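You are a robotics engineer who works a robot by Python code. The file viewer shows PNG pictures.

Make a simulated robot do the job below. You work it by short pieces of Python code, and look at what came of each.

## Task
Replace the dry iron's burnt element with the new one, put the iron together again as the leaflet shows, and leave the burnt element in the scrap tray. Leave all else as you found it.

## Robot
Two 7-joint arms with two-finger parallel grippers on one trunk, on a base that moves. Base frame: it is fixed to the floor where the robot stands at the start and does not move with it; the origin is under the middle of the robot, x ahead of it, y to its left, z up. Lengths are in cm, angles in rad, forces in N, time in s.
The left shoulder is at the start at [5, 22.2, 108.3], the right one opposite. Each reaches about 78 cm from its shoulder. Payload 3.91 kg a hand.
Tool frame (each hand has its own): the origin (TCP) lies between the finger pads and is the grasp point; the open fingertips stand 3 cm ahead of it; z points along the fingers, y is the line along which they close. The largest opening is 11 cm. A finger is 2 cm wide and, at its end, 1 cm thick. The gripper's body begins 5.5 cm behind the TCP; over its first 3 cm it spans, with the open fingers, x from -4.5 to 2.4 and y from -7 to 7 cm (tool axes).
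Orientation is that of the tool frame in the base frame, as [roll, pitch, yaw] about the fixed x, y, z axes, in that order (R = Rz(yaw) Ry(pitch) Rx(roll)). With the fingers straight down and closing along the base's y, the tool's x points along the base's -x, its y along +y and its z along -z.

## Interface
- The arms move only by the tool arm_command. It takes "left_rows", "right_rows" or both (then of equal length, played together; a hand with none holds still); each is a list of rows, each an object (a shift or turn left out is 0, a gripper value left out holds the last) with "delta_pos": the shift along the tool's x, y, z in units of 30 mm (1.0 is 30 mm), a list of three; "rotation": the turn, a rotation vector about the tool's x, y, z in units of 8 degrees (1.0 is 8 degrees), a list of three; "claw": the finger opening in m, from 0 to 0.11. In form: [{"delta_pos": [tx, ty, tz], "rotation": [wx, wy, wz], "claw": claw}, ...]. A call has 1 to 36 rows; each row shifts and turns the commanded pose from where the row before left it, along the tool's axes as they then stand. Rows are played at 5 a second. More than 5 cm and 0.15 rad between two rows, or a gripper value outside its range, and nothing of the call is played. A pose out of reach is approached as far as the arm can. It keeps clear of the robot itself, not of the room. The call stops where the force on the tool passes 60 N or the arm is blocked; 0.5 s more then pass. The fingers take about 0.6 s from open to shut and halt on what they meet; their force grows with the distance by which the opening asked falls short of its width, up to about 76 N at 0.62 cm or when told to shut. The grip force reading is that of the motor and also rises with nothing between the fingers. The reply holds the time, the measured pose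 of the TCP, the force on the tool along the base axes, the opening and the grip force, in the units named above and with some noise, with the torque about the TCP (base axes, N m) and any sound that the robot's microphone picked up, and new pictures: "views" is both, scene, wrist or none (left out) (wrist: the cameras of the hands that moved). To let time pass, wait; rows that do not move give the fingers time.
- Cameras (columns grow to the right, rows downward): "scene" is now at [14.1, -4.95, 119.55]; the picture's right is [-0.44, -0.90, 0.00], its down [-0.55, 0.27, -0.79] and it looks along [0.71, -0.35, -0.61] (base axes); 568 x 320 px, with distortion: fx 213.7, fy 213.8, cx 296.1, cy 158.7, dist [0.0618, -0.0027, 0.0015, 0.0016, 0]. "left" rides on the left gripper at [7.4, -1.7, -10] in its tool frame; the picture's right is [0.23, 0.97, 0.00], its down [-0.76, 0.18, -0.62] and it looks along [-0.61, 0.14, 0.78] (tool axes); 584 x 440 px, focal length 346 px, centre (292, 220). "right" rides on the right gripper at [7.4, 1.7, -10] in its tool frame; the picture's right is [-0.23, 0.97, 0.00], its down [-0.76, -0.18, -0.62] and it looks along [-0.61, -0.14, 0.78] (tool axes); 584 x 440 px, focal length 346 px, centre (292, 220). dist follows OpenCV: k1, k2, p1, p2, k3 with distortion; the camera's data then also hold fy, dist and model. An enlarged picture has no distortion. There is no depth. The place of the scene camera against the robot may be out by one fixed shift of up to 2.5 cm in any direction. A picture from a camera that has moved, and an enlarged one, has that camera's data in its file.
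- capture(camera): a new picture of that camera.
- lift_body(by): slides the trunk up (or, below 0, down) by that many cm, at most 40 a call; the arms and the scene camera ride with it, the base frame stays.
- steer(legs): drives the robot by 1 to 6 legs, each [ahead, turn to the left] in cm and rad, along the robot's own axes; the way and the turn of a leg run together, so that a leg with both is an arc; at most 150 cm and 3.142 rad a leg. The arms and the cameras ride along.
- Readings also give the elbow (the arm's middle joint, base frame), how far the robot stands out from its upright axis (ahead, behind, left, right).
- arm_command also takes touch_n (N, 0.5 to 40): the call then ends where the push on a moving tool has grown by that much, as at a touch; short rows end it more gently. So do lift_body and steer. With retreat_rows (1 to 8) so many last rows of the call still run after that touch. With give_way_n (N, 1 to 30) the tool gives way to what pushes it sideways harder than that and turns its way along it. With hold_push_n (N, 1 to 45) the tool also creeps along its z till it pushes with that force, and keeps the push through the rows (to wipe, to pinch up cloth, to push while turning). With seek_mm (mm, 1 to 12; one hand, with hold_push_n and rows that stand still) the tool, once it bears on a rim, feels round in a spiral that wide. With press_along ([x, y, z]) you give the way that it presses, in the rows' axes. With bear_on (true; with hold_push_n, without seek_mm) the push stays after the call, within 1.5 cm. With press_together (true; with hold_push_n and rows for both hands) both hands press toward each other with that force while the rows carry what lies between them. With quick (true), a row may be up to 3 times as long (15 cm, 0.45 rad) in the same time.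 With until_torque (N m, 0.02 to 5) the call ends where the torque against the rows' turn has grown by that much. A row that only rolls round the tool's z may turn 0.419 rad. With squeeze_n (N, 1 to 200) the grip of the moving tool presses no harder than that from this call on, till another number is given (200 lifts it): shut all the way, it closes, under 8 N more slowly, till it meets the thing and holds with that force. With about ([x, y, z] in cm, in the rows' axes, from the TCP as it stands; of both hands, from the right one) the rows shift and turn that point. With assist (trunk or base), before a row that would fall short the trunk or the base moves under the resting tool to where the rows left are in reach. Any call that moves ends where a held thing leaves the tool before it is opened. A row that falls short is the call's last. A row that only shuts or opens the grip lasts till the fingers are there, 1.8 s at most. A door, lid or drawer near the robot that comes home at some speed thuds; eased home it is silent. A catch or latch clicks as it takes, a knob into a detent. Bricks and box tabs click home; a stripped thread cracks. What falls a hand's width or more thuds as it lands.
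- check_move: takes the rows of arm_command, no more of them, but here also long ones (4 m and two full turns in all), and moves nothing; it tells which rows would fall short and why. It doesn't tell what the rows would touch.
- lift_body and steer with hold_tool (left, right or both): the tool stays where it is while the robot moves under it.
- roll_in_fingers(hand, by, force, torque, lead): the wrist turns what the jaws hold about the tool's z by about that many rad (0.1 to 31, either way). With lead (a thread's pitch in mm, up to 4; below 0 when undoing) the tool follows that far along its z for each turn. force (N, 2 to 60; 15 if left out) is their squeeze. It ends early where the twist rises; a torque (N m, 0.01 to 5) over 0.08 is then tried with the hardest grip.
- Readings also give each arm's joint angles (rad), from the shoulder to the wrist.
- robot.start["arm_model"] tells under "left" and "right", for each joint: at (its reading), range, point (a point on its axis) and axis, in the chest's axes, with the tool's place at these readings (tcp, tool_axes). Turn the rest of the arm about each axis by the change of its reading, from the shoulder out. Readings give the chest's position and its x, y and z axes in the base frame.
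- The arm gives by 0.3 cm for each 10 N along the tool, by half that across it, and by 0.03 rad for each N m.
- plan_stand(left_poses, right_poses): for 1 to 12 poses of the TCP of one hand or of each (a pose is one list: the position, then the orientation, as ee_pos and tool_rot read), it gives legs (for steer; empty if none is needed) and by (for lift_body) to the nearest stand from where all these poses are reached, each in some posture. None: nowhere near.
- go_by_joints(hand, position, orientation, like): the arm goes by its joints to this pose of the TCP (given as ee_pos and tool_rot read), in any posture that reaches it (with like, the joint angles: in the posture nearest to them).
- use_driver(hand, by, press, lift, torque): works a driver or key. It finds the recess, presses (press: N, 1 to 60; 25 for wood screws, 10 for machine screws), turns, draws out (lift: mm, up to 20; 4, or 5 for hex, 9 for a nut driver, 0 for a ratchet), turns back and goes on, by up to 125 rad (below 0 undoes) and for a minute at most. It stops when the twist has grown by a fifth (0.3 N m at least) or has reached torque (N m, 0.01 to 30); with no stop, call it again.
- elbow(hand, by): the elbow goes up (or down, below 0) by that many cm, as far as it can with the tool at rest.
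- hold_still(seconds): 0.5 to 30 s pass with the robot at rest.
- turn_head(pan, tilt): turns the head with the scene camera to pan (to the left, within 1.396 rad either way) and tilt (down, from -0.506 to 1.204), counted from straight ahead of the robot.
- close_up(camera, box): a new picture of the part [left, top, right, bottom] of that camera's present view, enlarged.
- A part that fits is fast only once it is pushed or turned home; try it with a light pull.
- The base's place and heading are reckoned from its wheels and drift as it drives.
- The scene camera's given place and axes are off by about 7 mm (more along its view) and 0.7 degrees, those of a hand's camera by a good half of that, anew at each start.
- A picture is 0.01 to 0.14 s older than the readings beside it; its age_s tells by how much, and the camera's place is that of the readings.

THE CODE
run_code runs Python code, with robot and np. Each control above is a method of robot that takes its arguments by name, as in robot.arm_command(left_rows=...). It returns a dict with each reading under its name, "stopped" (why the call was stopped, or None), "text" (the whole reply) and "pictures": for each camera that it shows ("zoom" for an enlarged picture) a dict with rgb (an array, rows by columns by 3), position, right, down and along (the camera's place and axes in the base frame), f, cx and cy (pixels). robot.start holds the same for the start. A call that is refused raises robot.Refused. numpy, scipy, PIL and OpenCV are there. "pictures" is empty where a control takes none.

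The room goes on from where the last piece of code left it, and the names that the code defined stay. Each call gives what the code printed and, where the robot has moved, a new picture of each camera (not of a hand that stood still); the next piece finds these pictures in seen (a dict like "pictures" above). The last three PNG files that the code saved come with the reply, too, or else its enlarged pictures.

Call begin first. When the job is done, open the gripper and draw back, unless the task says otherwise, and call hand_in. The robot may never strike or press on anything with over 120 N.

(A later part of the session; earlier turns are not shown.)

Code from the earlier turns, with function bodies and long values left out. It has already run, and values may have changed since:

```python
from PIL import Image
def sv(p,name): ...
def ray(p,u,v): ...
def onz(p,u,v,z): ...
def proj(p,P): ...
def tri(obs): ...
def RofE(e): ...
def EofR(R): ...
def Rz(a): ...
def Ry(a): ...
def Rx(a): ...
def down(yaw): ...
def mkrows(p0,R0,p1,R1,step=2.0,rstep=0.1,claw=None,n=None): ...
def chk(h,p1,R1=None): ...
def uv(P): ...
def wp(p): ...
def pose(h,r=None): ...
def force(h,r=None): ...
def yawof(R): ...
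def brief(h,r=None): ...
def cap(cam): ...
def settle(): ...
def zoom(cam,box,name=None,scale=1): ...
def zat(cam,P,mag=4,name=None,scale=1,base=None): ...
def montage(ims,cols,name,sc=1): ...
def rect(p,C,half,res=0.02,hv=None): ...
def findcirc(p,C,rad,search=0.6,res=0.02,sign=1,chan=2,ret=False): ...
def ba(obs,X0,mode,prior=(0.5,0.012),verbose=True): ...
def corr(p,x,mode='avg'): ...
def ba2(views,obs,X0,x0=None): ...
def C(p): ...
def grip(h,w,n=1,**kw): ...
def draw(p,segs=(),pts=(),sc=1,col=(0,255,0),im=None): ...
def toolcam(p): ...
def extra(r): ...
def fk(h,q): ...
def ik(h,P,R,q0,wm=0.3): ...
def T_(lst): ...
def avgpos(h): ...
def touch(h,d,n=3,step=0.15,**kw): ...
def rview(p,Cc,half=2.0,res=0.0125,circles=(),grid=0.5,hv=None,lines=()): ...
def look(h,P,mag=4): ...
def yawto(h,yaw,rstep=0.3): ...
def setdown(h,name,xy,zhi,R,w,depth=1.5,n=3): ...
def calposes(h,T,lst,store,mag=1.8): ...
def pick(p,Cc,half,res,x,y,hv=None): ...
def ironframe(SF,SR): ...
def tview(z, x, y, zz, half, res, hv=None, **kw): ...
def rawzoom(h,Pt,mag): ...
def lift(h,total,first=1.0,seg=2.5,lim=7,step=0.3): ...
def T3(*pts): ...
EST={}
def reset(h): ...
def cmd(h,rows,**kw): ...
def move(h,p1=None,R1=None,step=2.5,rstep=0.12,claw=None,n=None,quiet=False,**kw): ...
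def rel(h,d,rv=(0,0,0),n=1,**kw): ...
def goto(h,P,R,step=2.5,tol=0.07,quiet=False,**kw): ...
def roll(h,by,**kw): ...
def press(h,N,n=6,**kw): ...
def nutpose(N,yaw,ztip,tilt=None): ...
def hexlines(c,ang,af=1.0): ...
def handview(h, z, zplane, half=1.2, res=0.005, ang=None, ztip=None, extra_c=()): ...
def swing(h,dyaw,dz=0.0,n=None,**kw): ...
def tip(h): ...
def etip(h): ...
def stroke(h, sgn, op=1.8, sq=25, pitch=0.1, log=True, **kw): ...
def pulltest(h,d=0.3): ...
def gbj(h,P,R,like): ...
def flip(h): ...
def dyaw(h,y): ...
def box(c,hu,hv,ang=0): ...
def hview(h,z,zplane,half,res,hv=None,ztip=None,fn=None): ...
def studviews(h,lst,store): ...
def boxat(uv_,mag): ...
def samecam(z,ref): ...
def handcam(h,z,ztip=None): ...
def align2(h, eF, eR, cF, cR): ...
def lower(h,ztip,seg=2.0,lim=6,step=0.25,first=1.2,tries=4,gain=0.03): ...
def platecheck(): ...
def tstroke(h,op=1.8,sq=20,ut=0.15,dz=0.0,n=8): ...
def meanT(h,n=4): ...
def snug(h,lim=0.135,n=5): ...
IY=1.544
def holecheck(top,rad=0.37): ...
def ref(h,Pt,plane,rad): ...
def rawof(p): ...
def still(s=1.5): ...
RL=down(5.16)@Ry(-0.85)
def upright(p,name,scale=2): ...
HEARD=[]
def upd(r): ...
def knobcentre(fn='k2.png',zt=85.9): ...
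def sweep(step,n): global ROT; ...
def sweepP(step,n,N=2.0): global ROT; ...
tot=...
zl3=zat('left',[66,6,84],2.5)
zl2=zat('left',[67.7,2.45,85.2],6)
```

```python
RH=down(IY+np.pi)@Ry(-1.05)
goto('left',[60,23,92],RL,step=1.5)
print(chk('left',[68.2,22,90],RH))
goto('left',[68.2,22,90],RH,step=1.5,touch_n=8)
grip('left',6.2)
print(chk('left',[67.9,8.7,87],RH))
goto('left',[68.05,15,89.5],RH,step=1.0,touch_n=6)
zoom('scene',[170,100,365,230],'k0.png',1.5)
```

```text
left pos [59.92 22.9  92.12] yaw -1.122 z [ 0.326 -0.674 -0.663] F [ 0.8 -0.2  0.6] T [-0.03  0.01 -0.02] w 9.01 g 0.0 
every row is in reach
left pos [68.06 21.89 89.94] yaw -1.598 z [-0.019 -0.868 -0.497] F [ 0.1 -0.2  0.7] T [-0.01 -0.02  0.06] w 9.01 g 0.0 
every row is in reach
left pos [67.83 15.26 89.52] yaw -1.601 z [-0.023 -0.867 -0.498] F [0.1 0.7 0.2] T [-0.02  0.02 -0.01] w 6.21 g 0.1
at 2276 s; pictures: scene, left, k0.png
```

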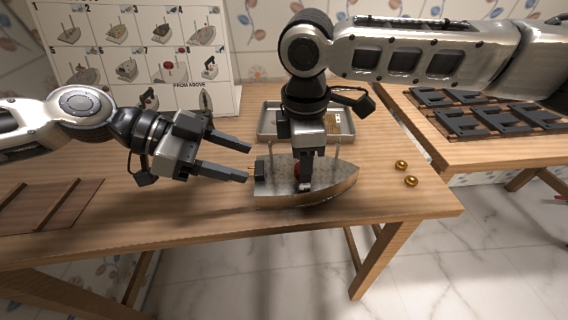

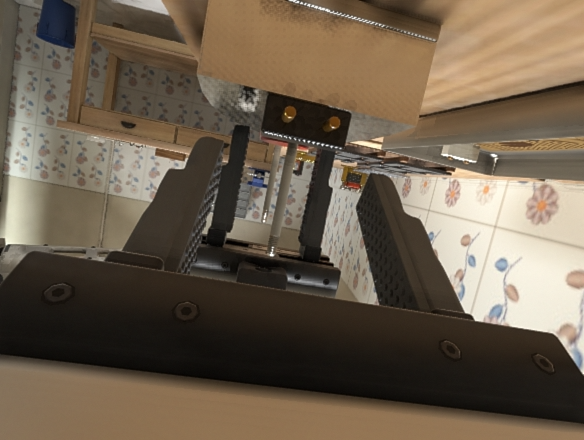

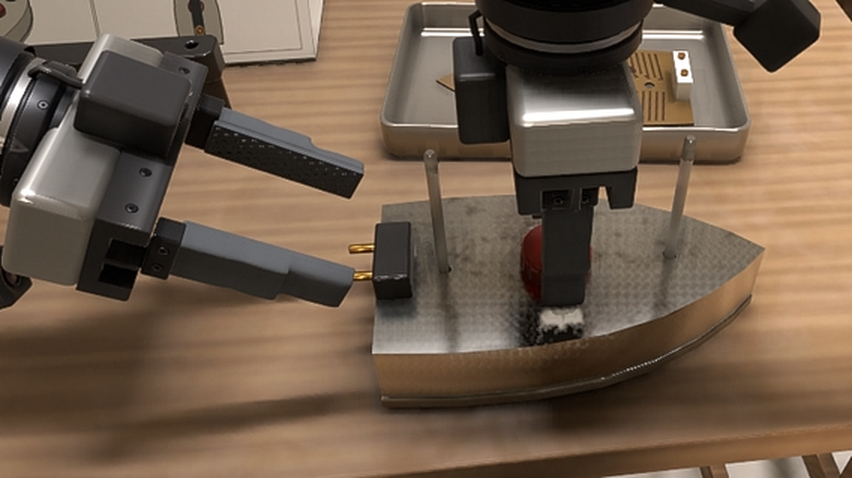

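```python
r=goto('left',[67.88,8.9,89.2],RH,step=0.6,touch_n=5)
if not r['stopped']:
    r=touch('left',[0,0,-2.8],n=4,step=0.2)
zoom('scene',[170,100,365,230],'k0.png',1.5); brief('right')
```

```text
left pos [67.74  8.85 89.08] yaw -1.600 z [-0.023 -0.867 -0.498] F [-0.4  0.1  0.2] T [-0.    0.01  0.01] w 6.21 g 0.0 
left pos [67.88  8.83 86.91] yaw -1.599 z [-0.022 -0.867 -0.498] F [ 1.2 -0.3 -0.1] T [0.03 0.   0.01] w 6.21 g 0.0 STOP:stopped in row 13 (left hand): the force on the tool changed by as much as was asked; the commanded pose now lies on the row's line, as far along as the tool got
right pos [67.73  2.46 88.32] yaw 1.550 z [ 0.001 -0.003 -1.   ] F [ 0.3 -0.2 -0.6] T [-0.01  0.    0.02] w 5.0 g 0.0 STOP:stopped in row 13 (left hand): the force on the tool changed by as much as was asked; the commanded pose now lies on the row's line, as far along as the tool got
at 2282 s; pictures: scene, left, k0.png
```

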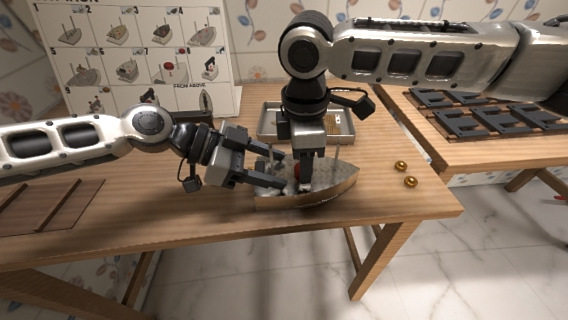

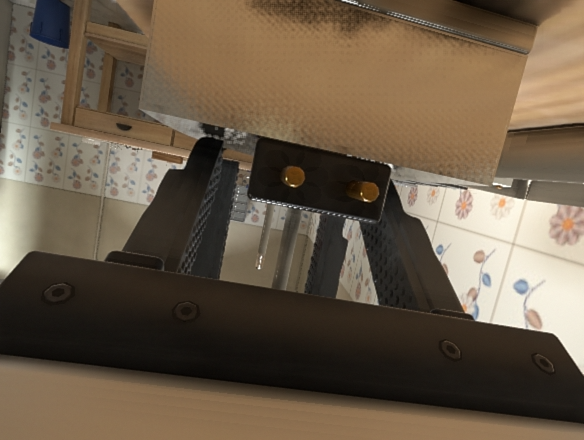

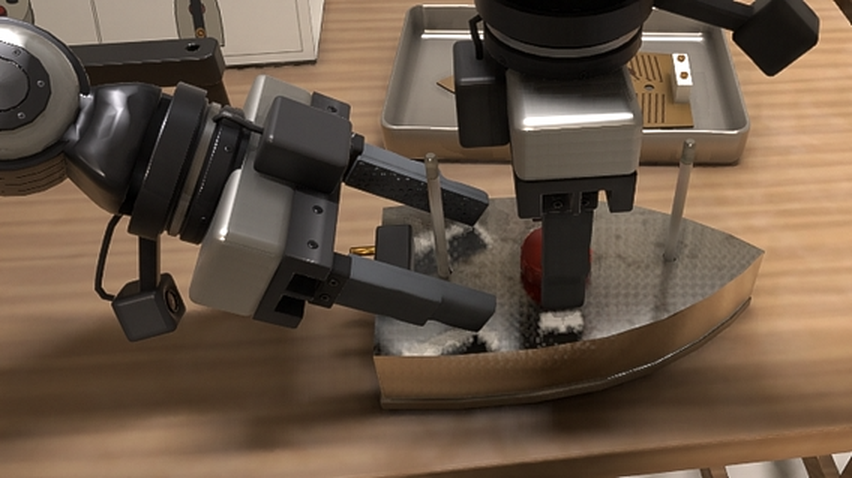

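```python
press('left',20,8,bear_on=True)
rel('right',[0,0,-0.3],n=2); grip('right',3.95); grip('right',0,squeeze_n=22); r=still(1); brief('right')
tot=0; h0=len(HEARD)
for d in [0.4,0.35,0.15,0.1,0.1,0.1,0.1,0.1,0.1,0.1]:
    rel('right',[0,0,d],n=2); tot+=d; r=still(0.6); print(round(tot,2),end=' '); brief('right')
    if force('right')[2]<-14 or len(HEARD)>h0: break
r=still(1.0); brief('right'); brief('left')
zoom('scene',[250,135,365,220],'k0.png',1.5)
```

```text
left pos [67.74  8.73 86.92] yaw -1.597 z [-0.019 -0.879 -0.477] F [ 0.1  0.5 17.3] T [-0.46  0.32  0.03] w 6.21 g 0.0 
["left joints allow a turn about the tool's z of: [2.094, -4.538]"]
right pos [67.75  2.37 88.19] yaw 1.547 z [ 0.002 -0.004 -1.   ] F [-0.8  0.  -0.4] T [-0.01  0.06  0.  ] w 3.71 g 19.1 
0.4 right pos [67.65  2.52 88.33] yaw 1.547 z [ 0.002 -0.007 -1.   ] F [-0.4 -1.8 -0.9] T [-0.09  0.02 -0.01] w 3.71 g 19.2 
0.75 right pos [67.77  2.54 88.74] yaw 1.548 z [ 0.006  0.001 -1.   ] F [-0.5  1.8 -4.3] T [ 0.08 -0.06 -0.07] w 3.71 g 18.2 
0.9 right pos [67.76  2.55 88.74] yaw 1.548 z [ 0.009 -0.005 -1.   ] F [ 1.5  0.8 -4.9] T [ 0.04 -0.14  0.  ] w 3.71 g 18.8 
   << heard: pop at 2292.5 >>
1.0 right pos [67.69  2.48 89.1 ] yaw 1.548 z [ 0.006 -0.004 -1.   ] F [-0.1 -0.  -0.3] T [-0.03 -0.03  0.04] w 3.71 g 18.7 
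right pos [67.69  2.62 88.87] yaw 1.548 z [ 0.004 -0.004 -1.   ] F [-0.   0.  -0.1] T [-0.02  0.01 -0.03] w 3.71 g 18.9 
left pos [67.74  8.71 86.92] yaw -1.595 z [-0.016 -0.88  -0.474] F [ 0.1  0.1 20.4] T [-0.42  0.32 -0.01] w 6.21 g 0.0
at 2294 s; pictures: scene, right, k0.png
```

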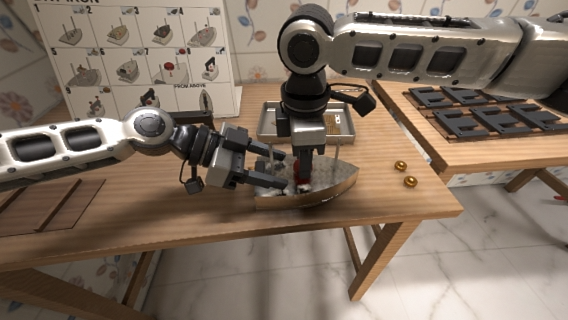

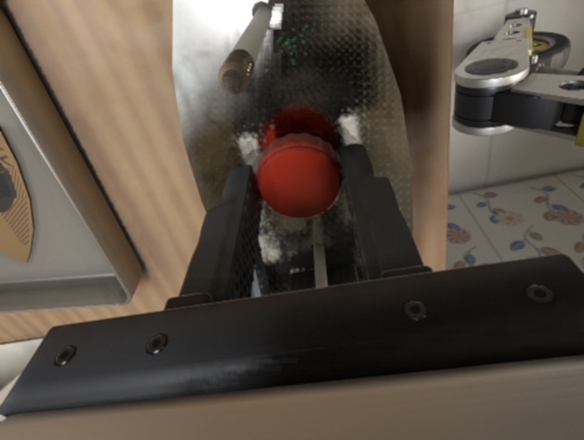

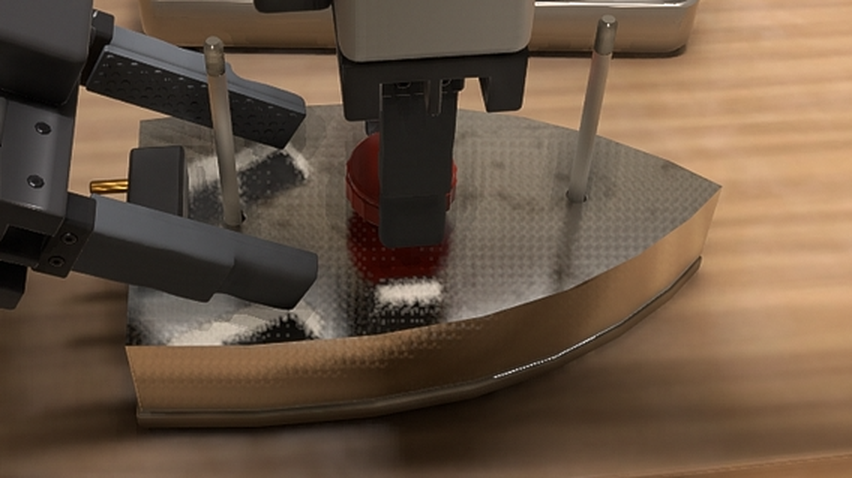

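```python
lift('right',2.5,first=0.6,seg=2,lim=4)
reset('left'); rel('left',[0,0,3.0],n=6); reset('left'); brief('left')
goto('left',[68.1,21,91],RH,step=1.5,touch_n=8)
goto('left',[58.5,22,91],RL,step=1.5,touch_n=8); grip('left',9)
goto('left',[58.5,21,87],RL,step=1.0,touch_n=6)
zl2=zat('left',[67.7,2.45,85.6],6); upright(zl2,'k0.png',2)
```

```text
right pos [67.54  2.45 89.81] yaw 1.547 z [ 0.005 -0.004 -1.   ] F [ 0.7  0.2 -0.5] T [ 0.02 -0.01  0.01] w 3.71 g 19.2 
right pos [67.58  2.32 91.54] yaw 1.547 z [ 0.005 -0.004 -1.   ] F [-1.1  0.8 -0.3] T [-0.01 -0.02  0.  ] w 3.71 g 18.9 
est reset [-0.086 -0.002 -1.033] [ 0.028  0.005 -0.004]
left pos [67.7   8.6  88.86] yaw -1.588 z [-0.022 -0.867 -0.498] F [ 0.1 -0.3 -1. ] T [0.01 0.   0.01] w 6.21 g 0.0 
left pos [68.16 20.98 90.97] yaw -1.603 z [-0.025 -0.867 -0.498] F [ 0.5 -0.4 -0.5] T [-0.02 -0.01  0.01] w 6.21 g 0.0 
left pos [58.35 21.97 90.98] yaw -1.131 z [ 0.326 -0.676 -0.661] F [ 0.3  0.1 -0.7] T [ 0.04  0.05 -0.01] w 6.21 g 0.0 
left pos [58.36 21.11 87.02] yaw -1.131 z [ 0.326 -0.676 -0.661] F [-0.3  0.5 -0.7] T [-0.01 -0.    0.  ] w 9.02 g 0.0
at 2311 s; pictures: scene, right, left, k0.png
```

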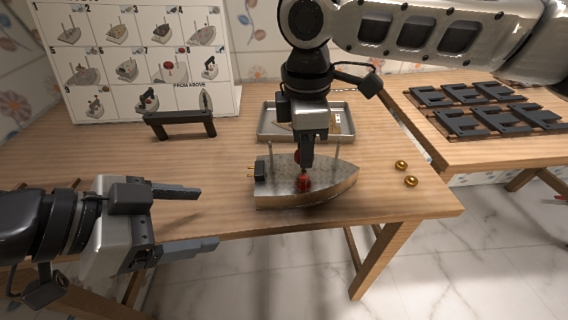

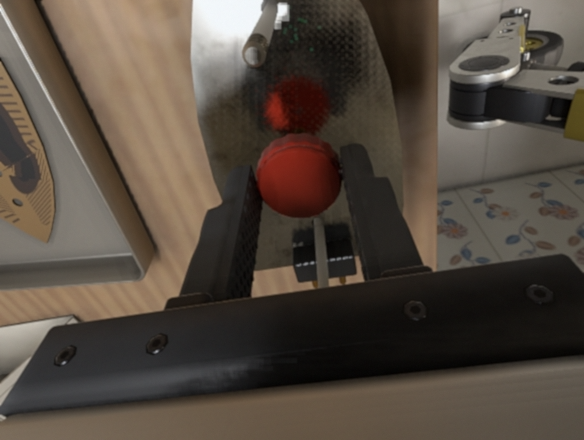

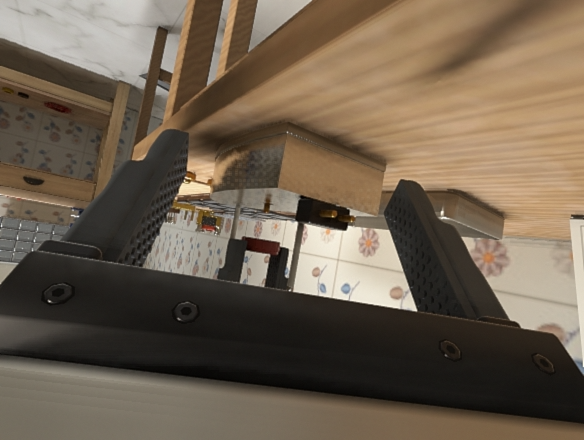

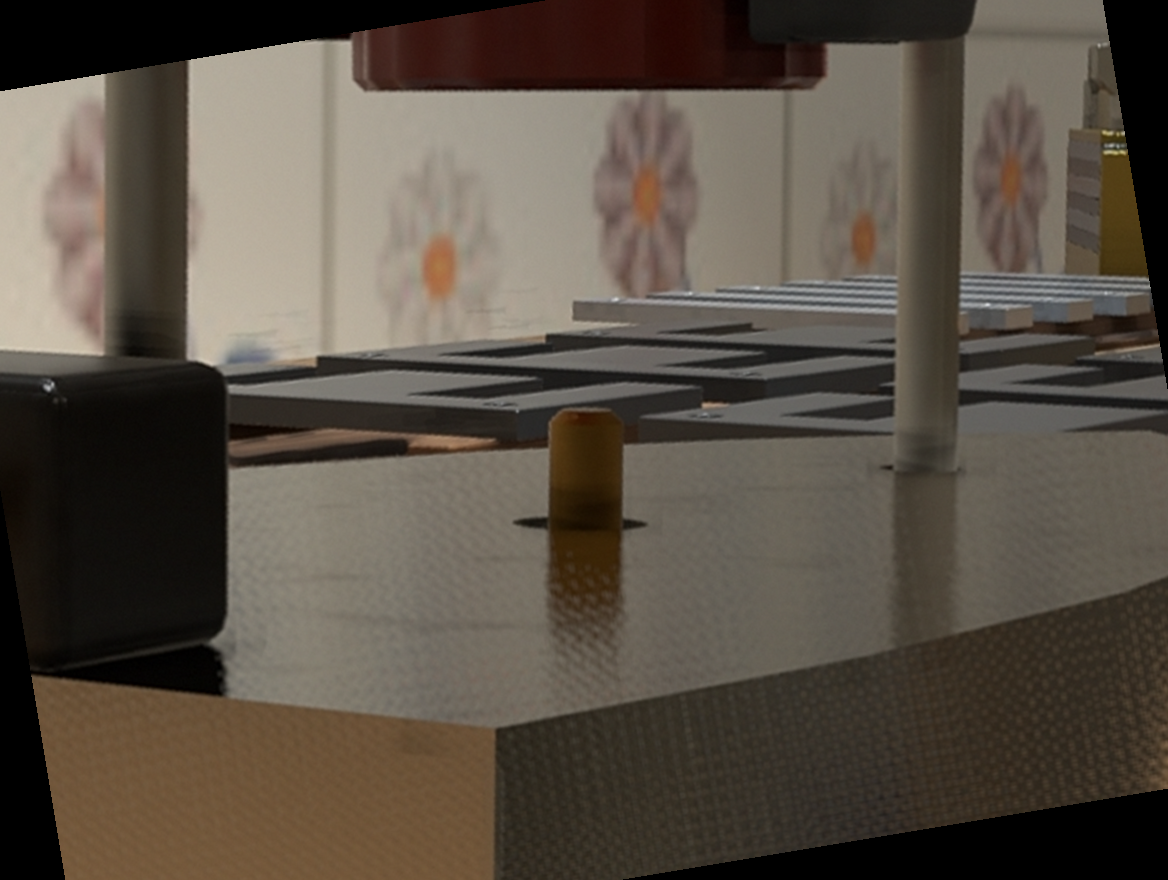

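```python
RK=down(1.545)
goto('right',[67.7,2.45,98.5],RK,step=1.5)
goto('right',[75.3,-13.5,98.5],RK,step=2.0)
goto('right',[75.3,-13.5,85.0],RK,step=1.2,touch_n=6)
r=touch('right',[0,0,-2.2],n=3,step=0.15)
zoom('scene',[300,110,440,210],'k0.png',1.5)
```

```text
right pos [67.51  2.42 98.51] yaw 1.548 z [-0.006 -0.004 -1.   ] F [0.4 0.8 0.3] T [ 0.01  0.04 -0.02] w 3.71 g 18.4 
right pos [ 75.2 -13.6  98.5] yaw 1.548 z [-0.006 -0.002 -1.   ] F [-0.9 -0.7  0.5] T [-0.05  0.01  0.02] w 3.71 g 19.4 
right pos [ 75.27 -13.32  85.08] yaw 1.548 z [-0.006 -0.004 -1.   ] F [-0.5 -0.3 -0.1] T [ 0.    0.   -0.02] w 3.71 g 18.9 
right pos [ 75.38 -13.55  83.49] yaw 1.548 z [-0.004 -0.004 -1.   ] F [ 0.2 -0.8  0.9] T [-0.01 -0.04 -0.03] w 3.71 g 19.1 STOP:stopped in row 14 (right hand): the force on the tool changed by as much as was asked; the commanded pose now lies on the row's line, as far along as the tool got
at 2325 s; pictures: scene, right, k0.png
```

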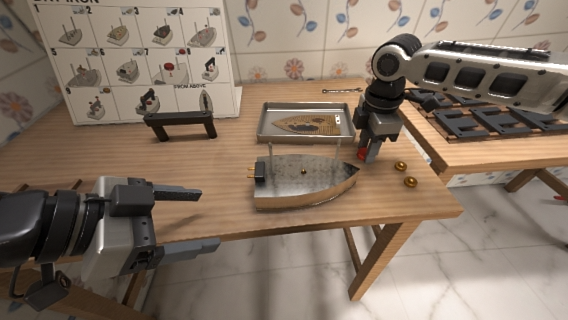

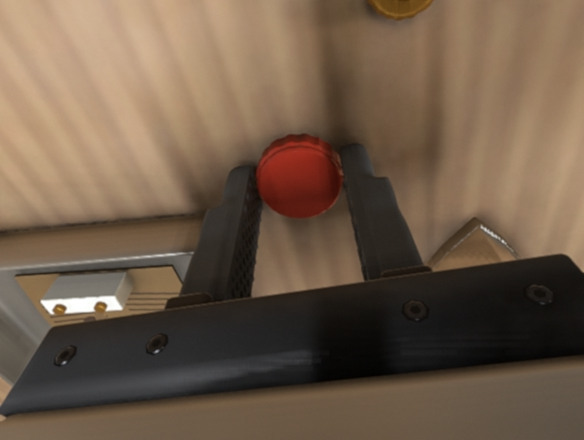

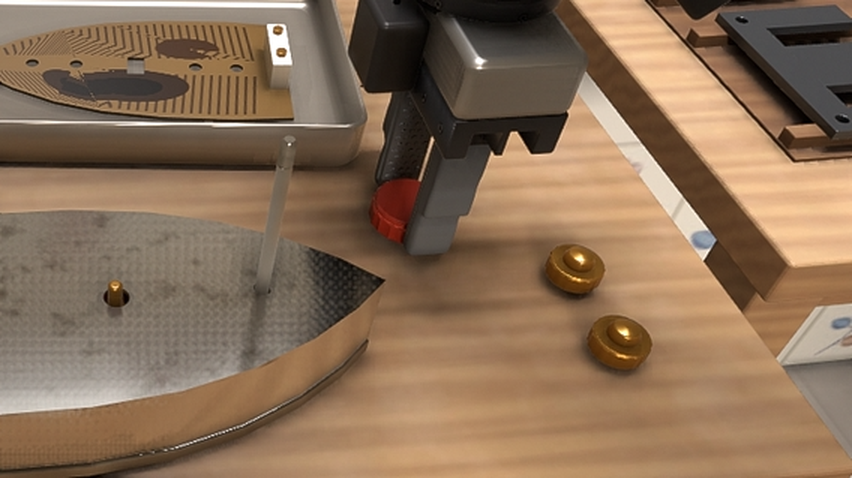

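```python
KP=avgpos('right'); print(KP)
grip('right',5.2); reset('right')
goto('right',[75.3,-13.5,98.5],RK,step=2.0)
goto('right',[67.75,2.45,98.5],RK,step=2.0)
grip('right',2.4)
goto('right',[67.75,2.45,89.3],RK,step=1.2,touch_n=5)
zr=rawzoom('right',[0,0,3+1.2],5)
a,q,c=hview('right',zr,85.53,1.5,0.006,fn=lambda c,ang:([(c,0.3)],[]))
Image.fromarray(a).save('k2.png'); print(c)
zl2=zat('left',[67.7,2.45,85.6],6); upright(zl2,'k0.png',1.5)
```

```text
[ 75.347 -13.477  83.432]
right pos [ 75.28 -13.51  98.56] yaw 1.541 z [ 0.004  0.002 -1.   ] F [ 0.8 -0.1  1.2] T [-0.01 -0.    0.  ] w 5.2 g 0.0 
right pos [67.58  2.56 98.53] yaw 1.541 z [ 0.004  0.002 -1.   ] F [ 0.7 -1.   0.5] T [-0.03 -0.01  0.01] w 5.2 g 0.0 
right pos [67.87  2.32 89.36] yaw 1.544 z [-0.003  0.003 -1.   ] F [-0.2  0.4  0.6] T [ 0.06 -0.01  0.03] w 2.41 g 0.1 
[67.867  2.333 85.53 ]
at 2337 s; pictures: scene, right, k2.png, k0.png
```

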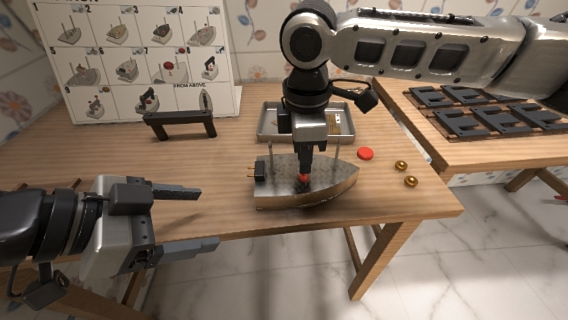

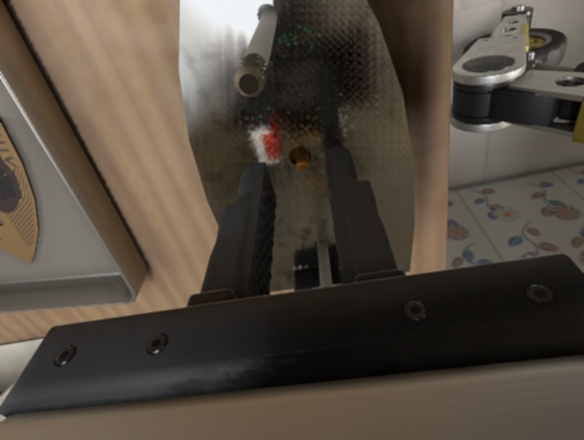

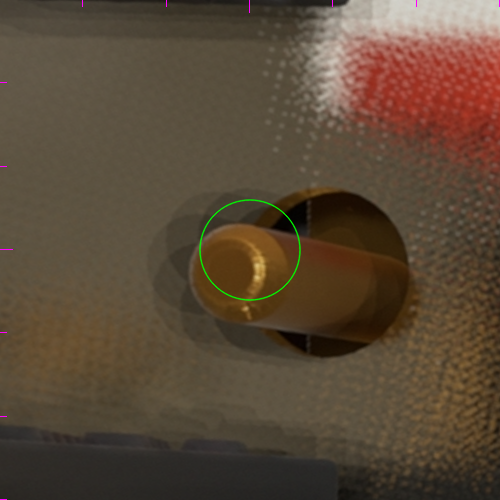

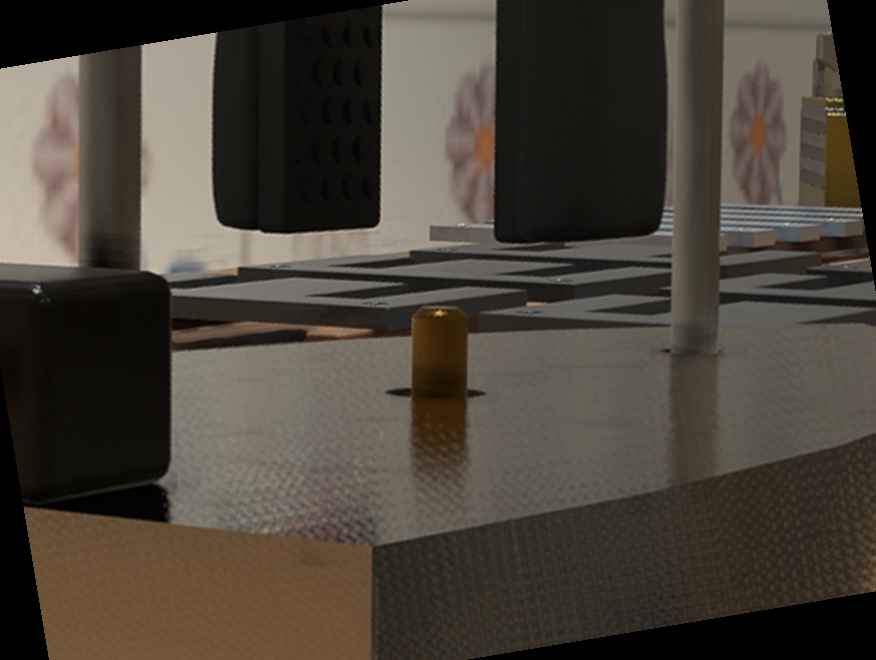

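```python
rel('right',[-0.12+0.42,0.11,0],n=2); grip('right',0.2,squeeze_n=10)
h0=len(HEARD)
r=touch('right',[0,0,-1.3],n=2,step=0.06)
for N in (3,7,12):
    if len(HEARD)>h0: break
    press('right',N,n=7); still(0.5)
zl2=zat('left',[67.7,2.45,85.6],6); upright(zl2,'k0.png',1.5)
```

```text
right pos [68.09  2.68 88.48] yaw 1.553 z [-0.004  0.002 -1.   ] F [0.3 0.1 0.7] T [-0.01 -0.    0.  ] w 0.0 g 9.4 STOP:stopped in row 16 (right hand): the force on the tool changed by as much as was asked; the commanded pose now lies on the row's line, as far along as the tool got
   << heard: snap at 2344.7 >>
right pos [68.1   2.69 88.52] yaw 1.553 z [-0.004  0.002 -1.   ] F [-0.  -0.3  3.2] T [0.01 0.   0.03] w 0.0 g 9.2 
["right joints allow a turn about the tool's z of: [3.316, -2.618]", 'heard: snap']
at 2345 s; pictures: scene, right, k0.png
```

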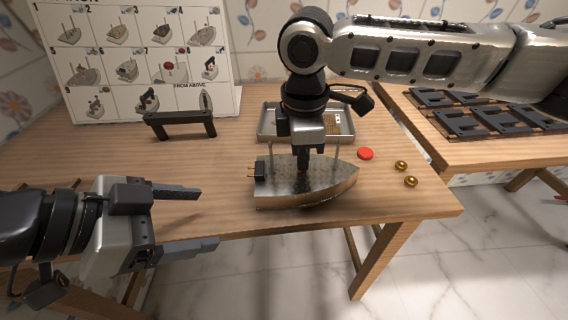

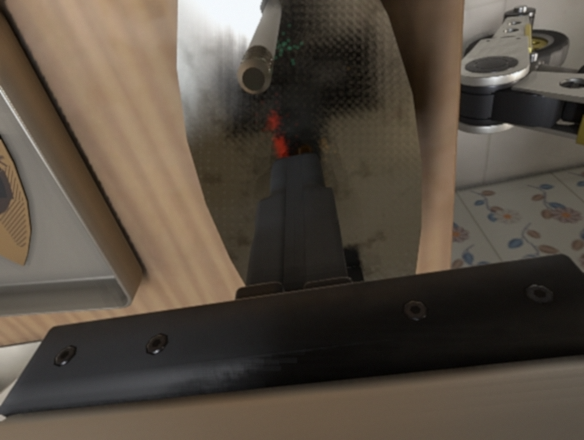

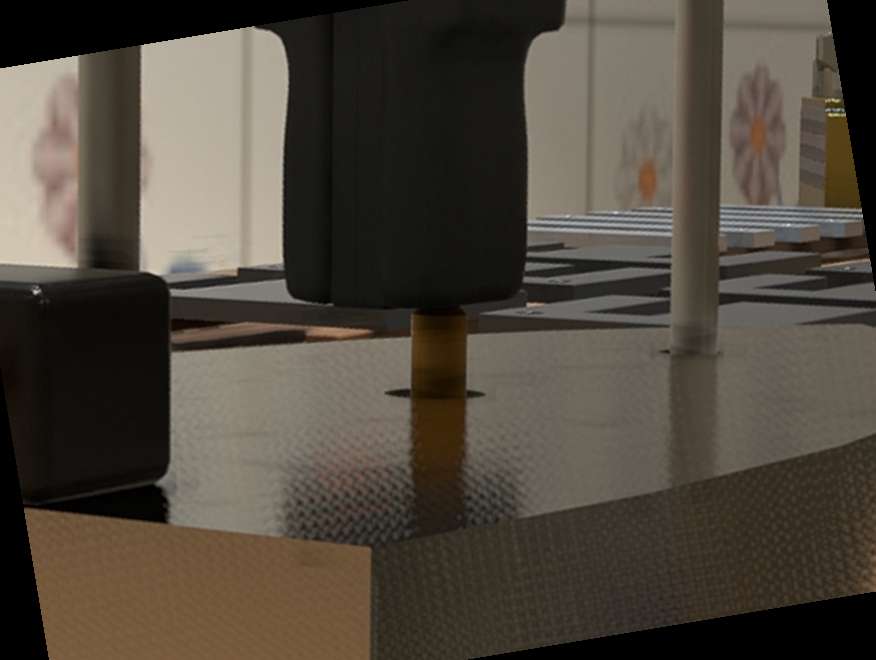

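```python
reset('right'); rel('right',[0,0,1.5],n=3); reset('right')
goto('right',[67.9,2.5,98.5],RK,step=1.5)
grip('right',5.0)
goto('right',[KP[0],KP[1],98.5],RK,step=2.0)
goto('right',[KP[0],KP[1],85.5],RK,step=1.5,touch_n=6)
e=knobcentre('k2.png',zt=81.3)
```

```text
right pos [67.81  2.56 98.46] yaw 1.546 z [ 0.005 -0.002 -1.   ] F [ 0.3 -0.3 -1.1] T [ 0.02 -0.02 -0.03] w 0.0 g 9.3 
right pos [ 75.47 -13.43  98.29] yaw 1.545 z [ 0.007  0.005 -1.   ] F [0.2 0.4 1. ] T [-0.02  0.   -0.03] w 5.01 g 0.0 
right pos [ 75.16 -13.56  85.42] yaw 1.544 z [-0.004  0.005 -1.   ] F [-1.  -0.   0.4] T [ 0.01 -0.03  0.  ] w 5.01 g 0.1 
knob off 0.05 -0.025 dia 3.6375
at 2358 s; pictures: scene, right, k2.png
```

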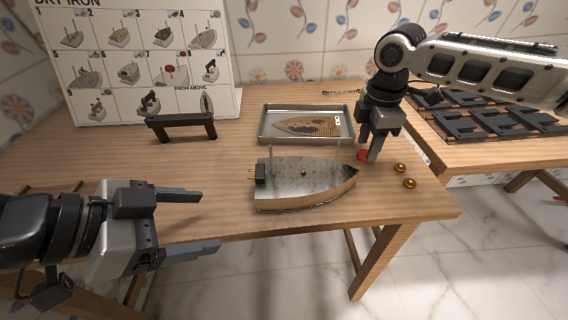

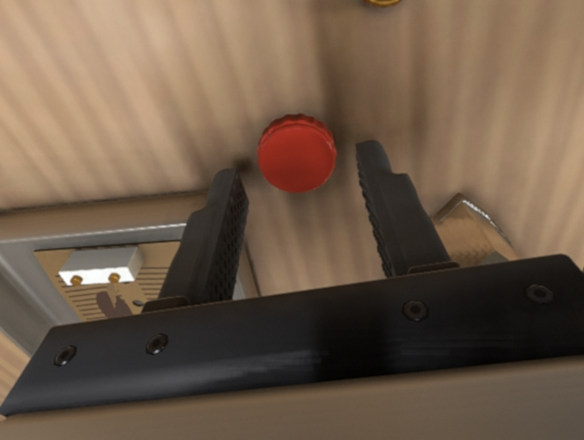

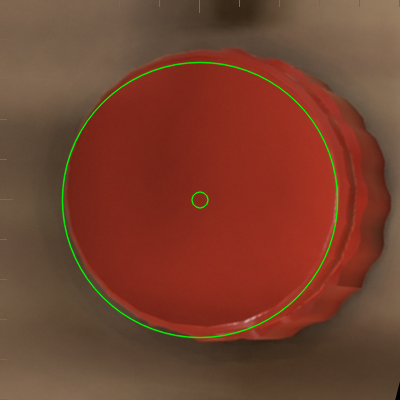

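```python
rel('right',[0.07,-0.02,-(EST['right']['p'][2]-83.35)],n=6,touch_n=4); brief('right')
grip('right',3.95); grip('right',0,squeeze_n=8); still(0.6); brief('right')
lift('right',2,first=1)
goto('right',[KP[0],KP[1],98.5],RK,step=1.5)
goto('right',[67.75,2.45,98.5],RK,step=1.5)
goto('right',[67.75,2.45,89.3],RK,step=1.0,touch_n=4)
zl2=zat('left',[67.7,2.45,85.6],6); upright(zl2,'k0.png',2)
e=knobcentre('k2.png',zt=etip('right')[2]+0.95)
zoom('scene',[285,150,325,185],'k1.png',1.5)
```

```text
right pos [ 75.16 -13.48  83.18] yaw 1.544 z [-0.004  0.005 -1.   ] F [-0.3  0.6  0.2] T [ 0.04 -0.01  0.01] w 5.01 g 0.0 
right pos [ 75.15 -13.49  83.17] yaw 1.544 z [-0.004  0.005 -1.   ] F [-0.3  0.2  0.3] T [-0.01  0.    0.02] w 3.72 g 9.9 
right pos [ 75.36 -13.54  84.42] yaw 1.544 z [-0.002  0.005 -1.   ] F [-0.7  0.1 -0.1] T [ 0.04 -0.01  0.  ] w 3.72 g 9.2 
right pos [ 75.35 -13.68  85.37] yaw 1.544 z [-0.004  0.005 -1.   ] F [ 0.3 -0.7  0.2] T [ 0.02 -0.02 -0.02] w 3.72 g 9.9 
right pos [ 75.45 -13.42  98.47] yaw 1.543 z [-0.005 -0.003 -1.   ] F [-0.1  0.5  0.5] T [0.02 0.01 0.01] w 3.72 g 10.0 
right pos [67.77  2.68 98.48] yaw 1.543 z [-0.003 -0.004 -1.   ] F [-0.2 -0.1  0.6] T [ 0.01 -0.02  0.03] w 3.72 g 9.7 
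right pos [67.74  2.6  89.26] yaw 1.543 z [-0.005 -0.003 -1.   ] F [ 0.3  0.4 -0.5] T [-0.02  0.01 -0.01] w 3.72 g 10.0 
knob off 0.288 -0.625 dia 2.9375
at 2374 s; pictures: scene, right, k0.png, k2.png, k1.png
```

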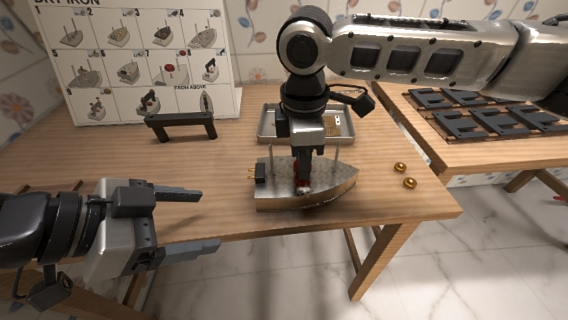

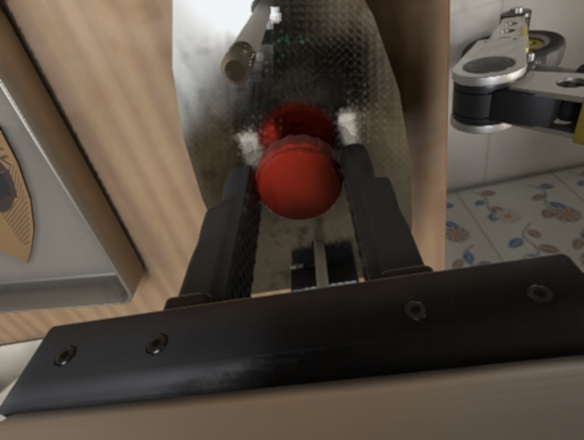

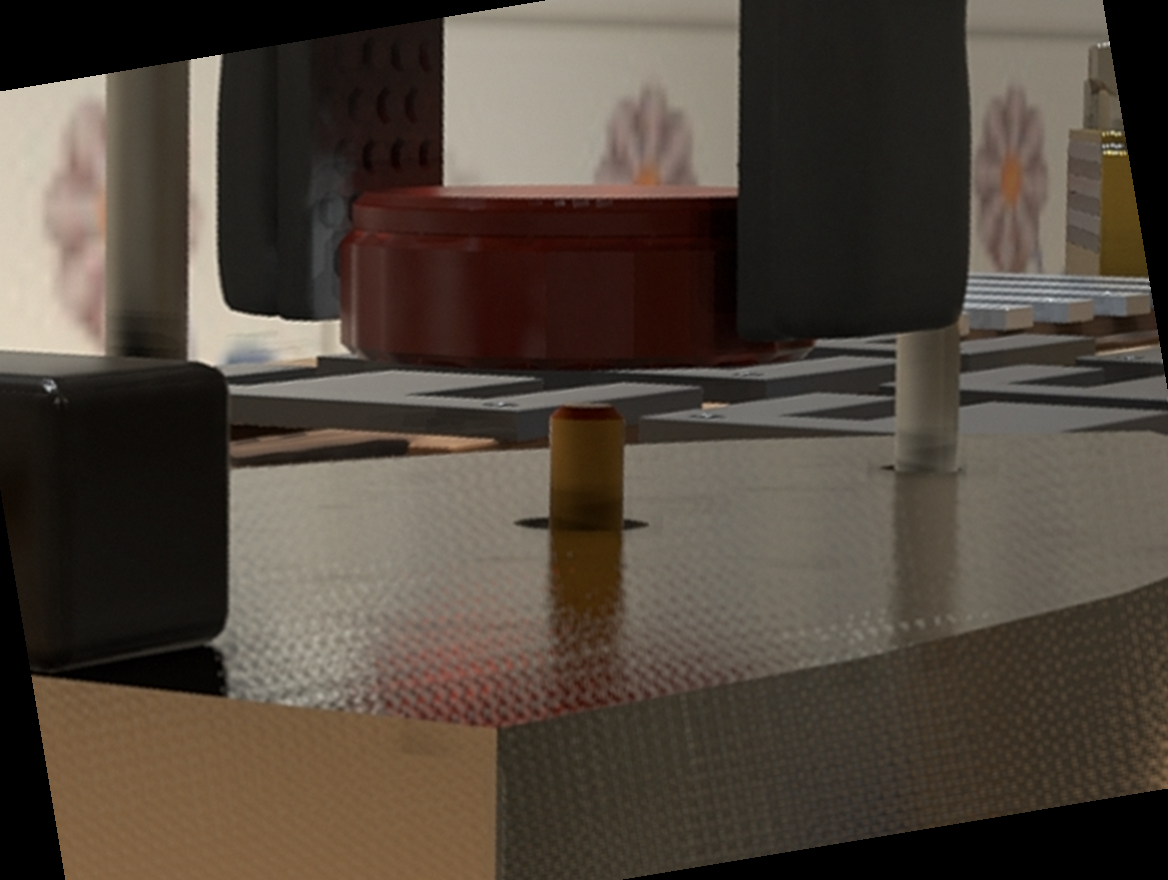

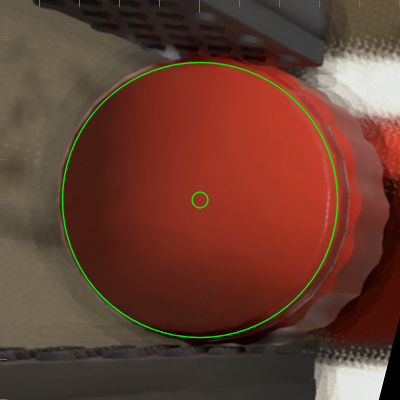

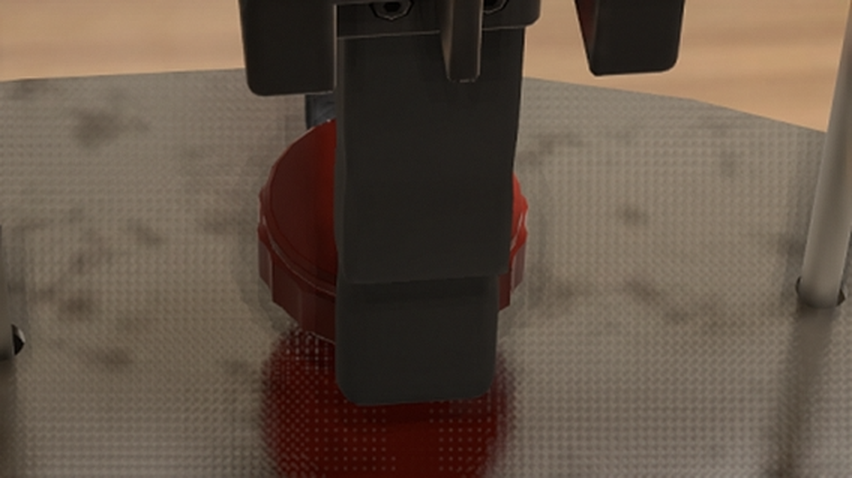

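```python
rel('right',[-0.05,-0.04,-0.25],n=3); still(0.6); brief('right')
for k in range(4):
    r=rel('right',[0,0,-0.15],n=3,touch_n=2); still(0.8); brief('right',)
    if r['stopped'] or force('right')[2]>0.8: print('stop'); break
zl2=zat('left',[67.7,2.45,85.6],6); upright(zl2,'k0.png',1.5)
```

```text
right pos [67.73  2.54 89.05] yaw 1.543 z [-0.003 -0.003 -1.   ] F [-0.   0.3  0.1] T [-0.    0.01  0.04] w 3.72 g 9.5 
right pos [67.64  2.54 88.9 ] yaw 1.543 z [-0.003 -0.003 -1.   ] F [-0.2  0.2 -0. ] T [-0.02  0.01  0.  ] w 3.72 g 9.9 
right pos [67.64  2.4  88.8 ] yaw 1.543 z [-0.003 -0.004 -1.   ] F [-0.1 -0.3  1. ] T [-0.02 -0.02 -0.04] w 3.72 g 9.9 
stop
at 2379 s; pictures: scene, right, k0.png
```

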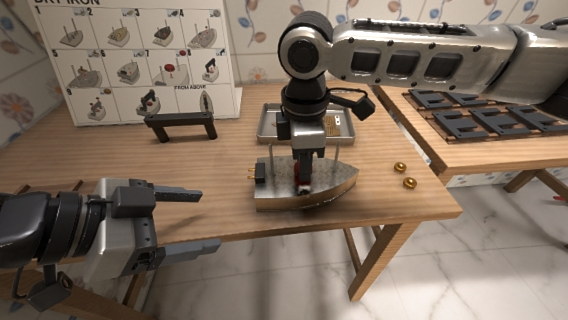

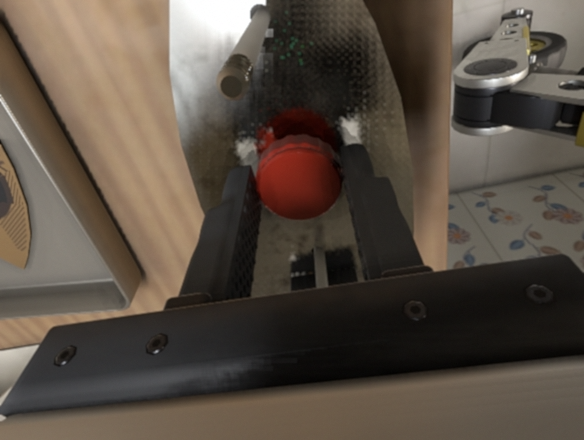

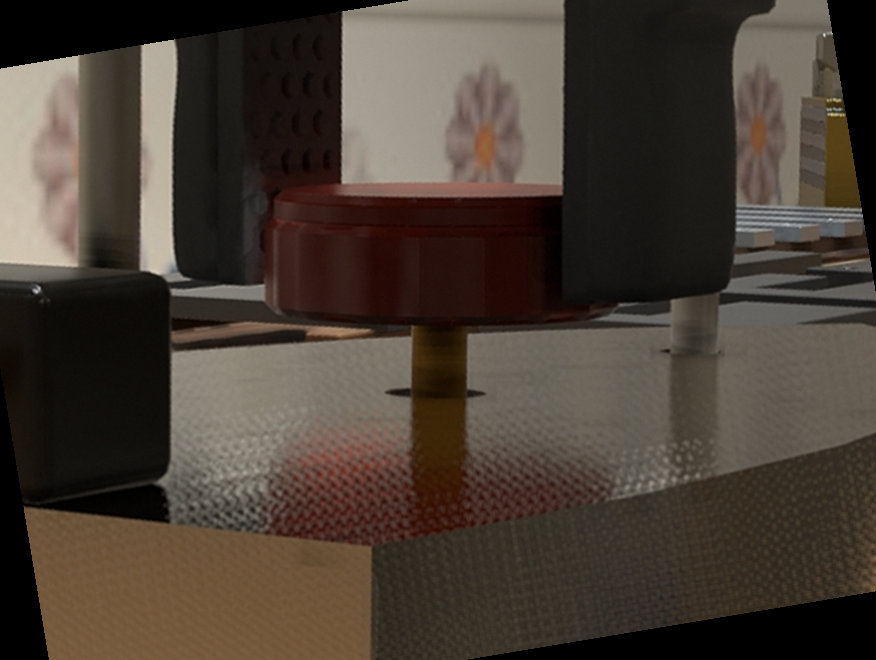

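```python
rel('right',[0.04,-0.06,0],n=1); still(1.0); brief('right')
for k in range(3):
    if force('right')[2]>0.8: print('stop'); break
    r=rel('right',[0,0,-0.13],n=3,touch_n=2); still(0.8); brief('right',)
    if r['stopped']: break
zl2=zat('left',[67.7,2.45,85.6],6); upright(zl2,'k0.png',1.5)
```

```text
right pos [67.8   2.32 88.54] yaw 1.543 z [-0.005 -0.004 -1.   ] F [-0.3 -0.2 -0.1] T [ 0.    0.01 -0.02] w 3.72 g 9.5 
right pos [67.7   2.46 88.66] yaw 1.543 z [-0.003 -0.003 -1.   ] F [ 0.8  0.5 -0.3] T [ 0.01 -0.04  0.  ] w 3.72 g 9.6 
right pos [67.61  2.39 88.5 ] yaw 1.543 z [-0.003 -0.003 -1.   ] F [-0.1  0.2 -0. ] T [-0.01 -0.    0.03] w 3.72 g 9.4 
right pos [67.71  2.46 88.38] yaw 1.543 z [-0.003 -0.003 -1.   ] F [-0.3  0.3  0.3] T [-0.03  0.03  0.01] w 3.72 g 9.7
at 2385 s; pictures: scene, right, k0.png
```

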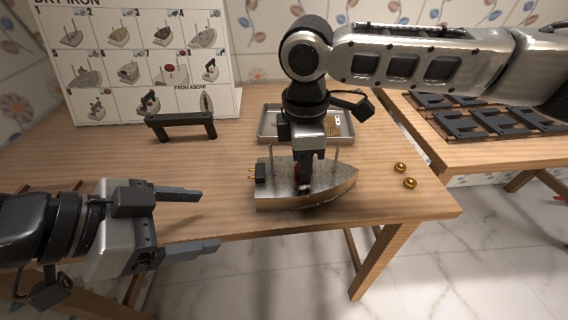

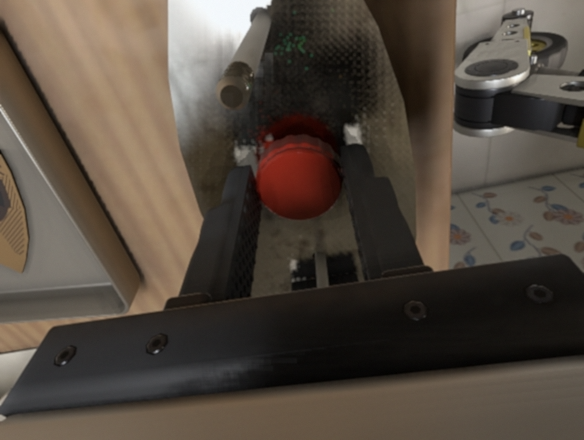

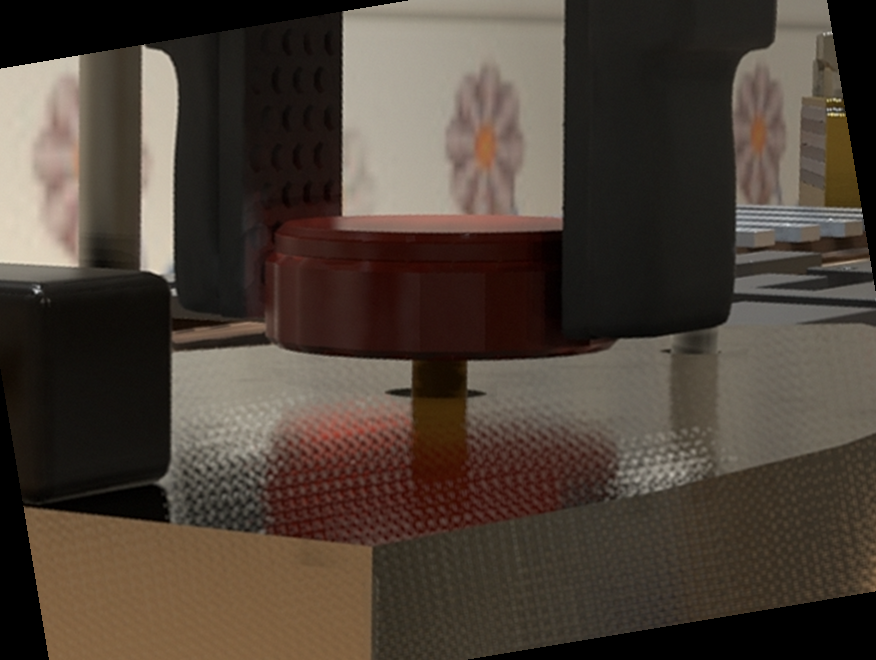

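```python
r=rel('right',[0,0,-0.15],n=3,touch_n=2); still(0.6); brief('right')
grip('right',4.9,n=3); still(1.0); brief('right')
zl2=zat('left',[67.7,2.45,85.6],6); upright(zl2,'k0.png',1.5)
rel('right',[0,0,1.5],n=3); brief('right')
e=knobcentre('k2.png',zt=85.9)
```

```text
right pos [67.77  2.51 88.17] yaw 1.543 z [-0.003 -0.003 -1.   ] F [-0.  -0.  -0.3] T [-0.01 -0.   -0.01] w 3.72 g 9.5 
right pos [67.77  2.51 88.17] yaw 1.543 z [-0.003 -0.003 -1.   ] F [-0.1  0.1  0. ] T [-0.02 -0.01  0.02] w 4.94 g 0.1 
right pos [67.68  2.4  89.67] yaw 1.543 z [-0.003 -0.004 -1.   ] F [ 0.8 -0.3  0.7] T [ 0.    0.   -0.02] w 4.94 g 0.1 
knob off -0.044 0.012 dia 3.625
at 2390 s; pictures: scene, right, k0.png, k2.png
```

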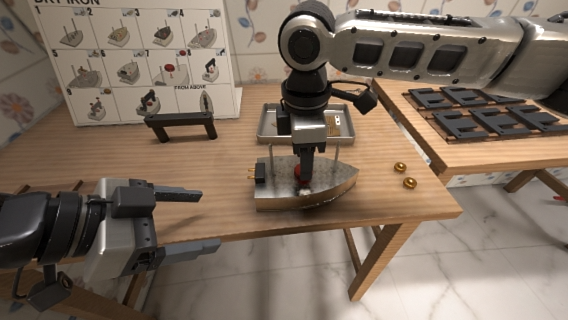

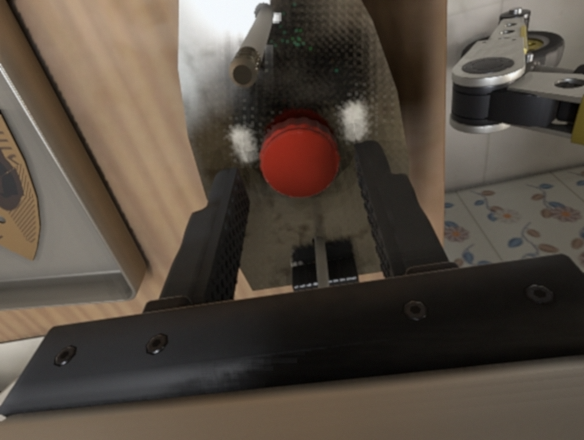

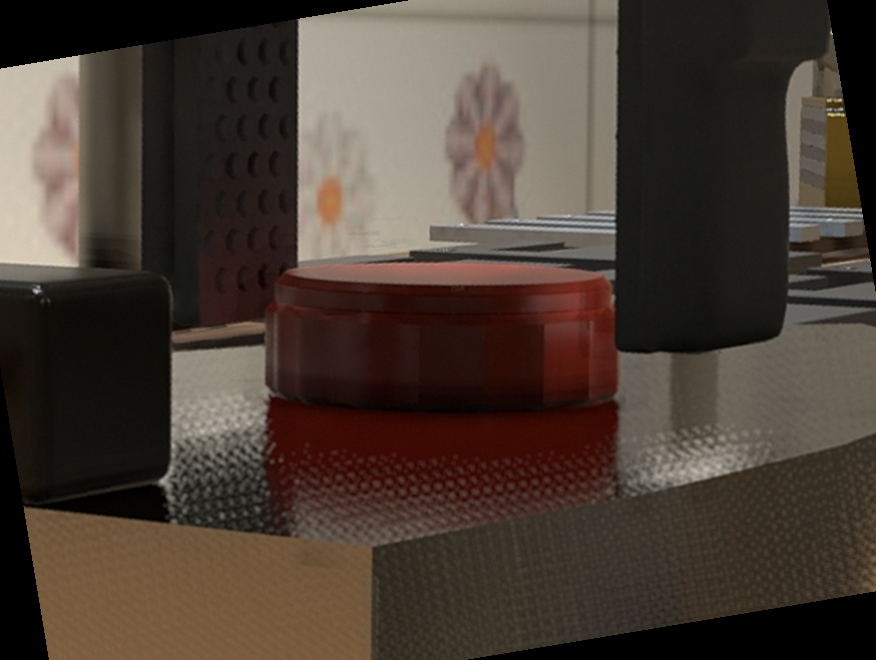

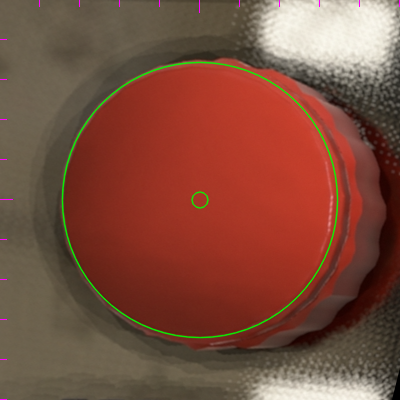

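```python
rel('right',[-0.04,0.01,0],n=1); grip('right',0.2,squeeze_n=10)
h0=len(HEARD)
r=touch('right',[0,0,-1.1],n=1.6,step=0.05)
for N in (2,3,4.5,7):
    if len(HEARD)>h0: break
    press('right',N,n=7); still(0.5)
still(1.0); brief('right')
zl2=zat('left',[67.7,2.45,85.6],6); upright(zl2,'k0.png',1.5)
```

```text
<< heard: snap at 2397.4 >>
right pos [67.87  2.36 88.96] yaw 1.543 z [-0.003 -0.003 -1.   ] F [-0.1  0.   1.6] T [ 0.    0.   -0.01] w 0.02 g 57.4 STOP:stopped in row 18 (right hand): the force on the tool changed by as much as was asked; the commanded pose now lies on the row's line, as far along as the tool got
right pos [67.8   2.38 88.96] yaw 1.541 z [ 0.001 -0.003 -1.   ] F [ 1.3 -0.3  2.4] T [ 0.01 -0.07 -0.03] w 0.02 g 57.9
at 2398 s; pictures: scene, right, k0.png
```

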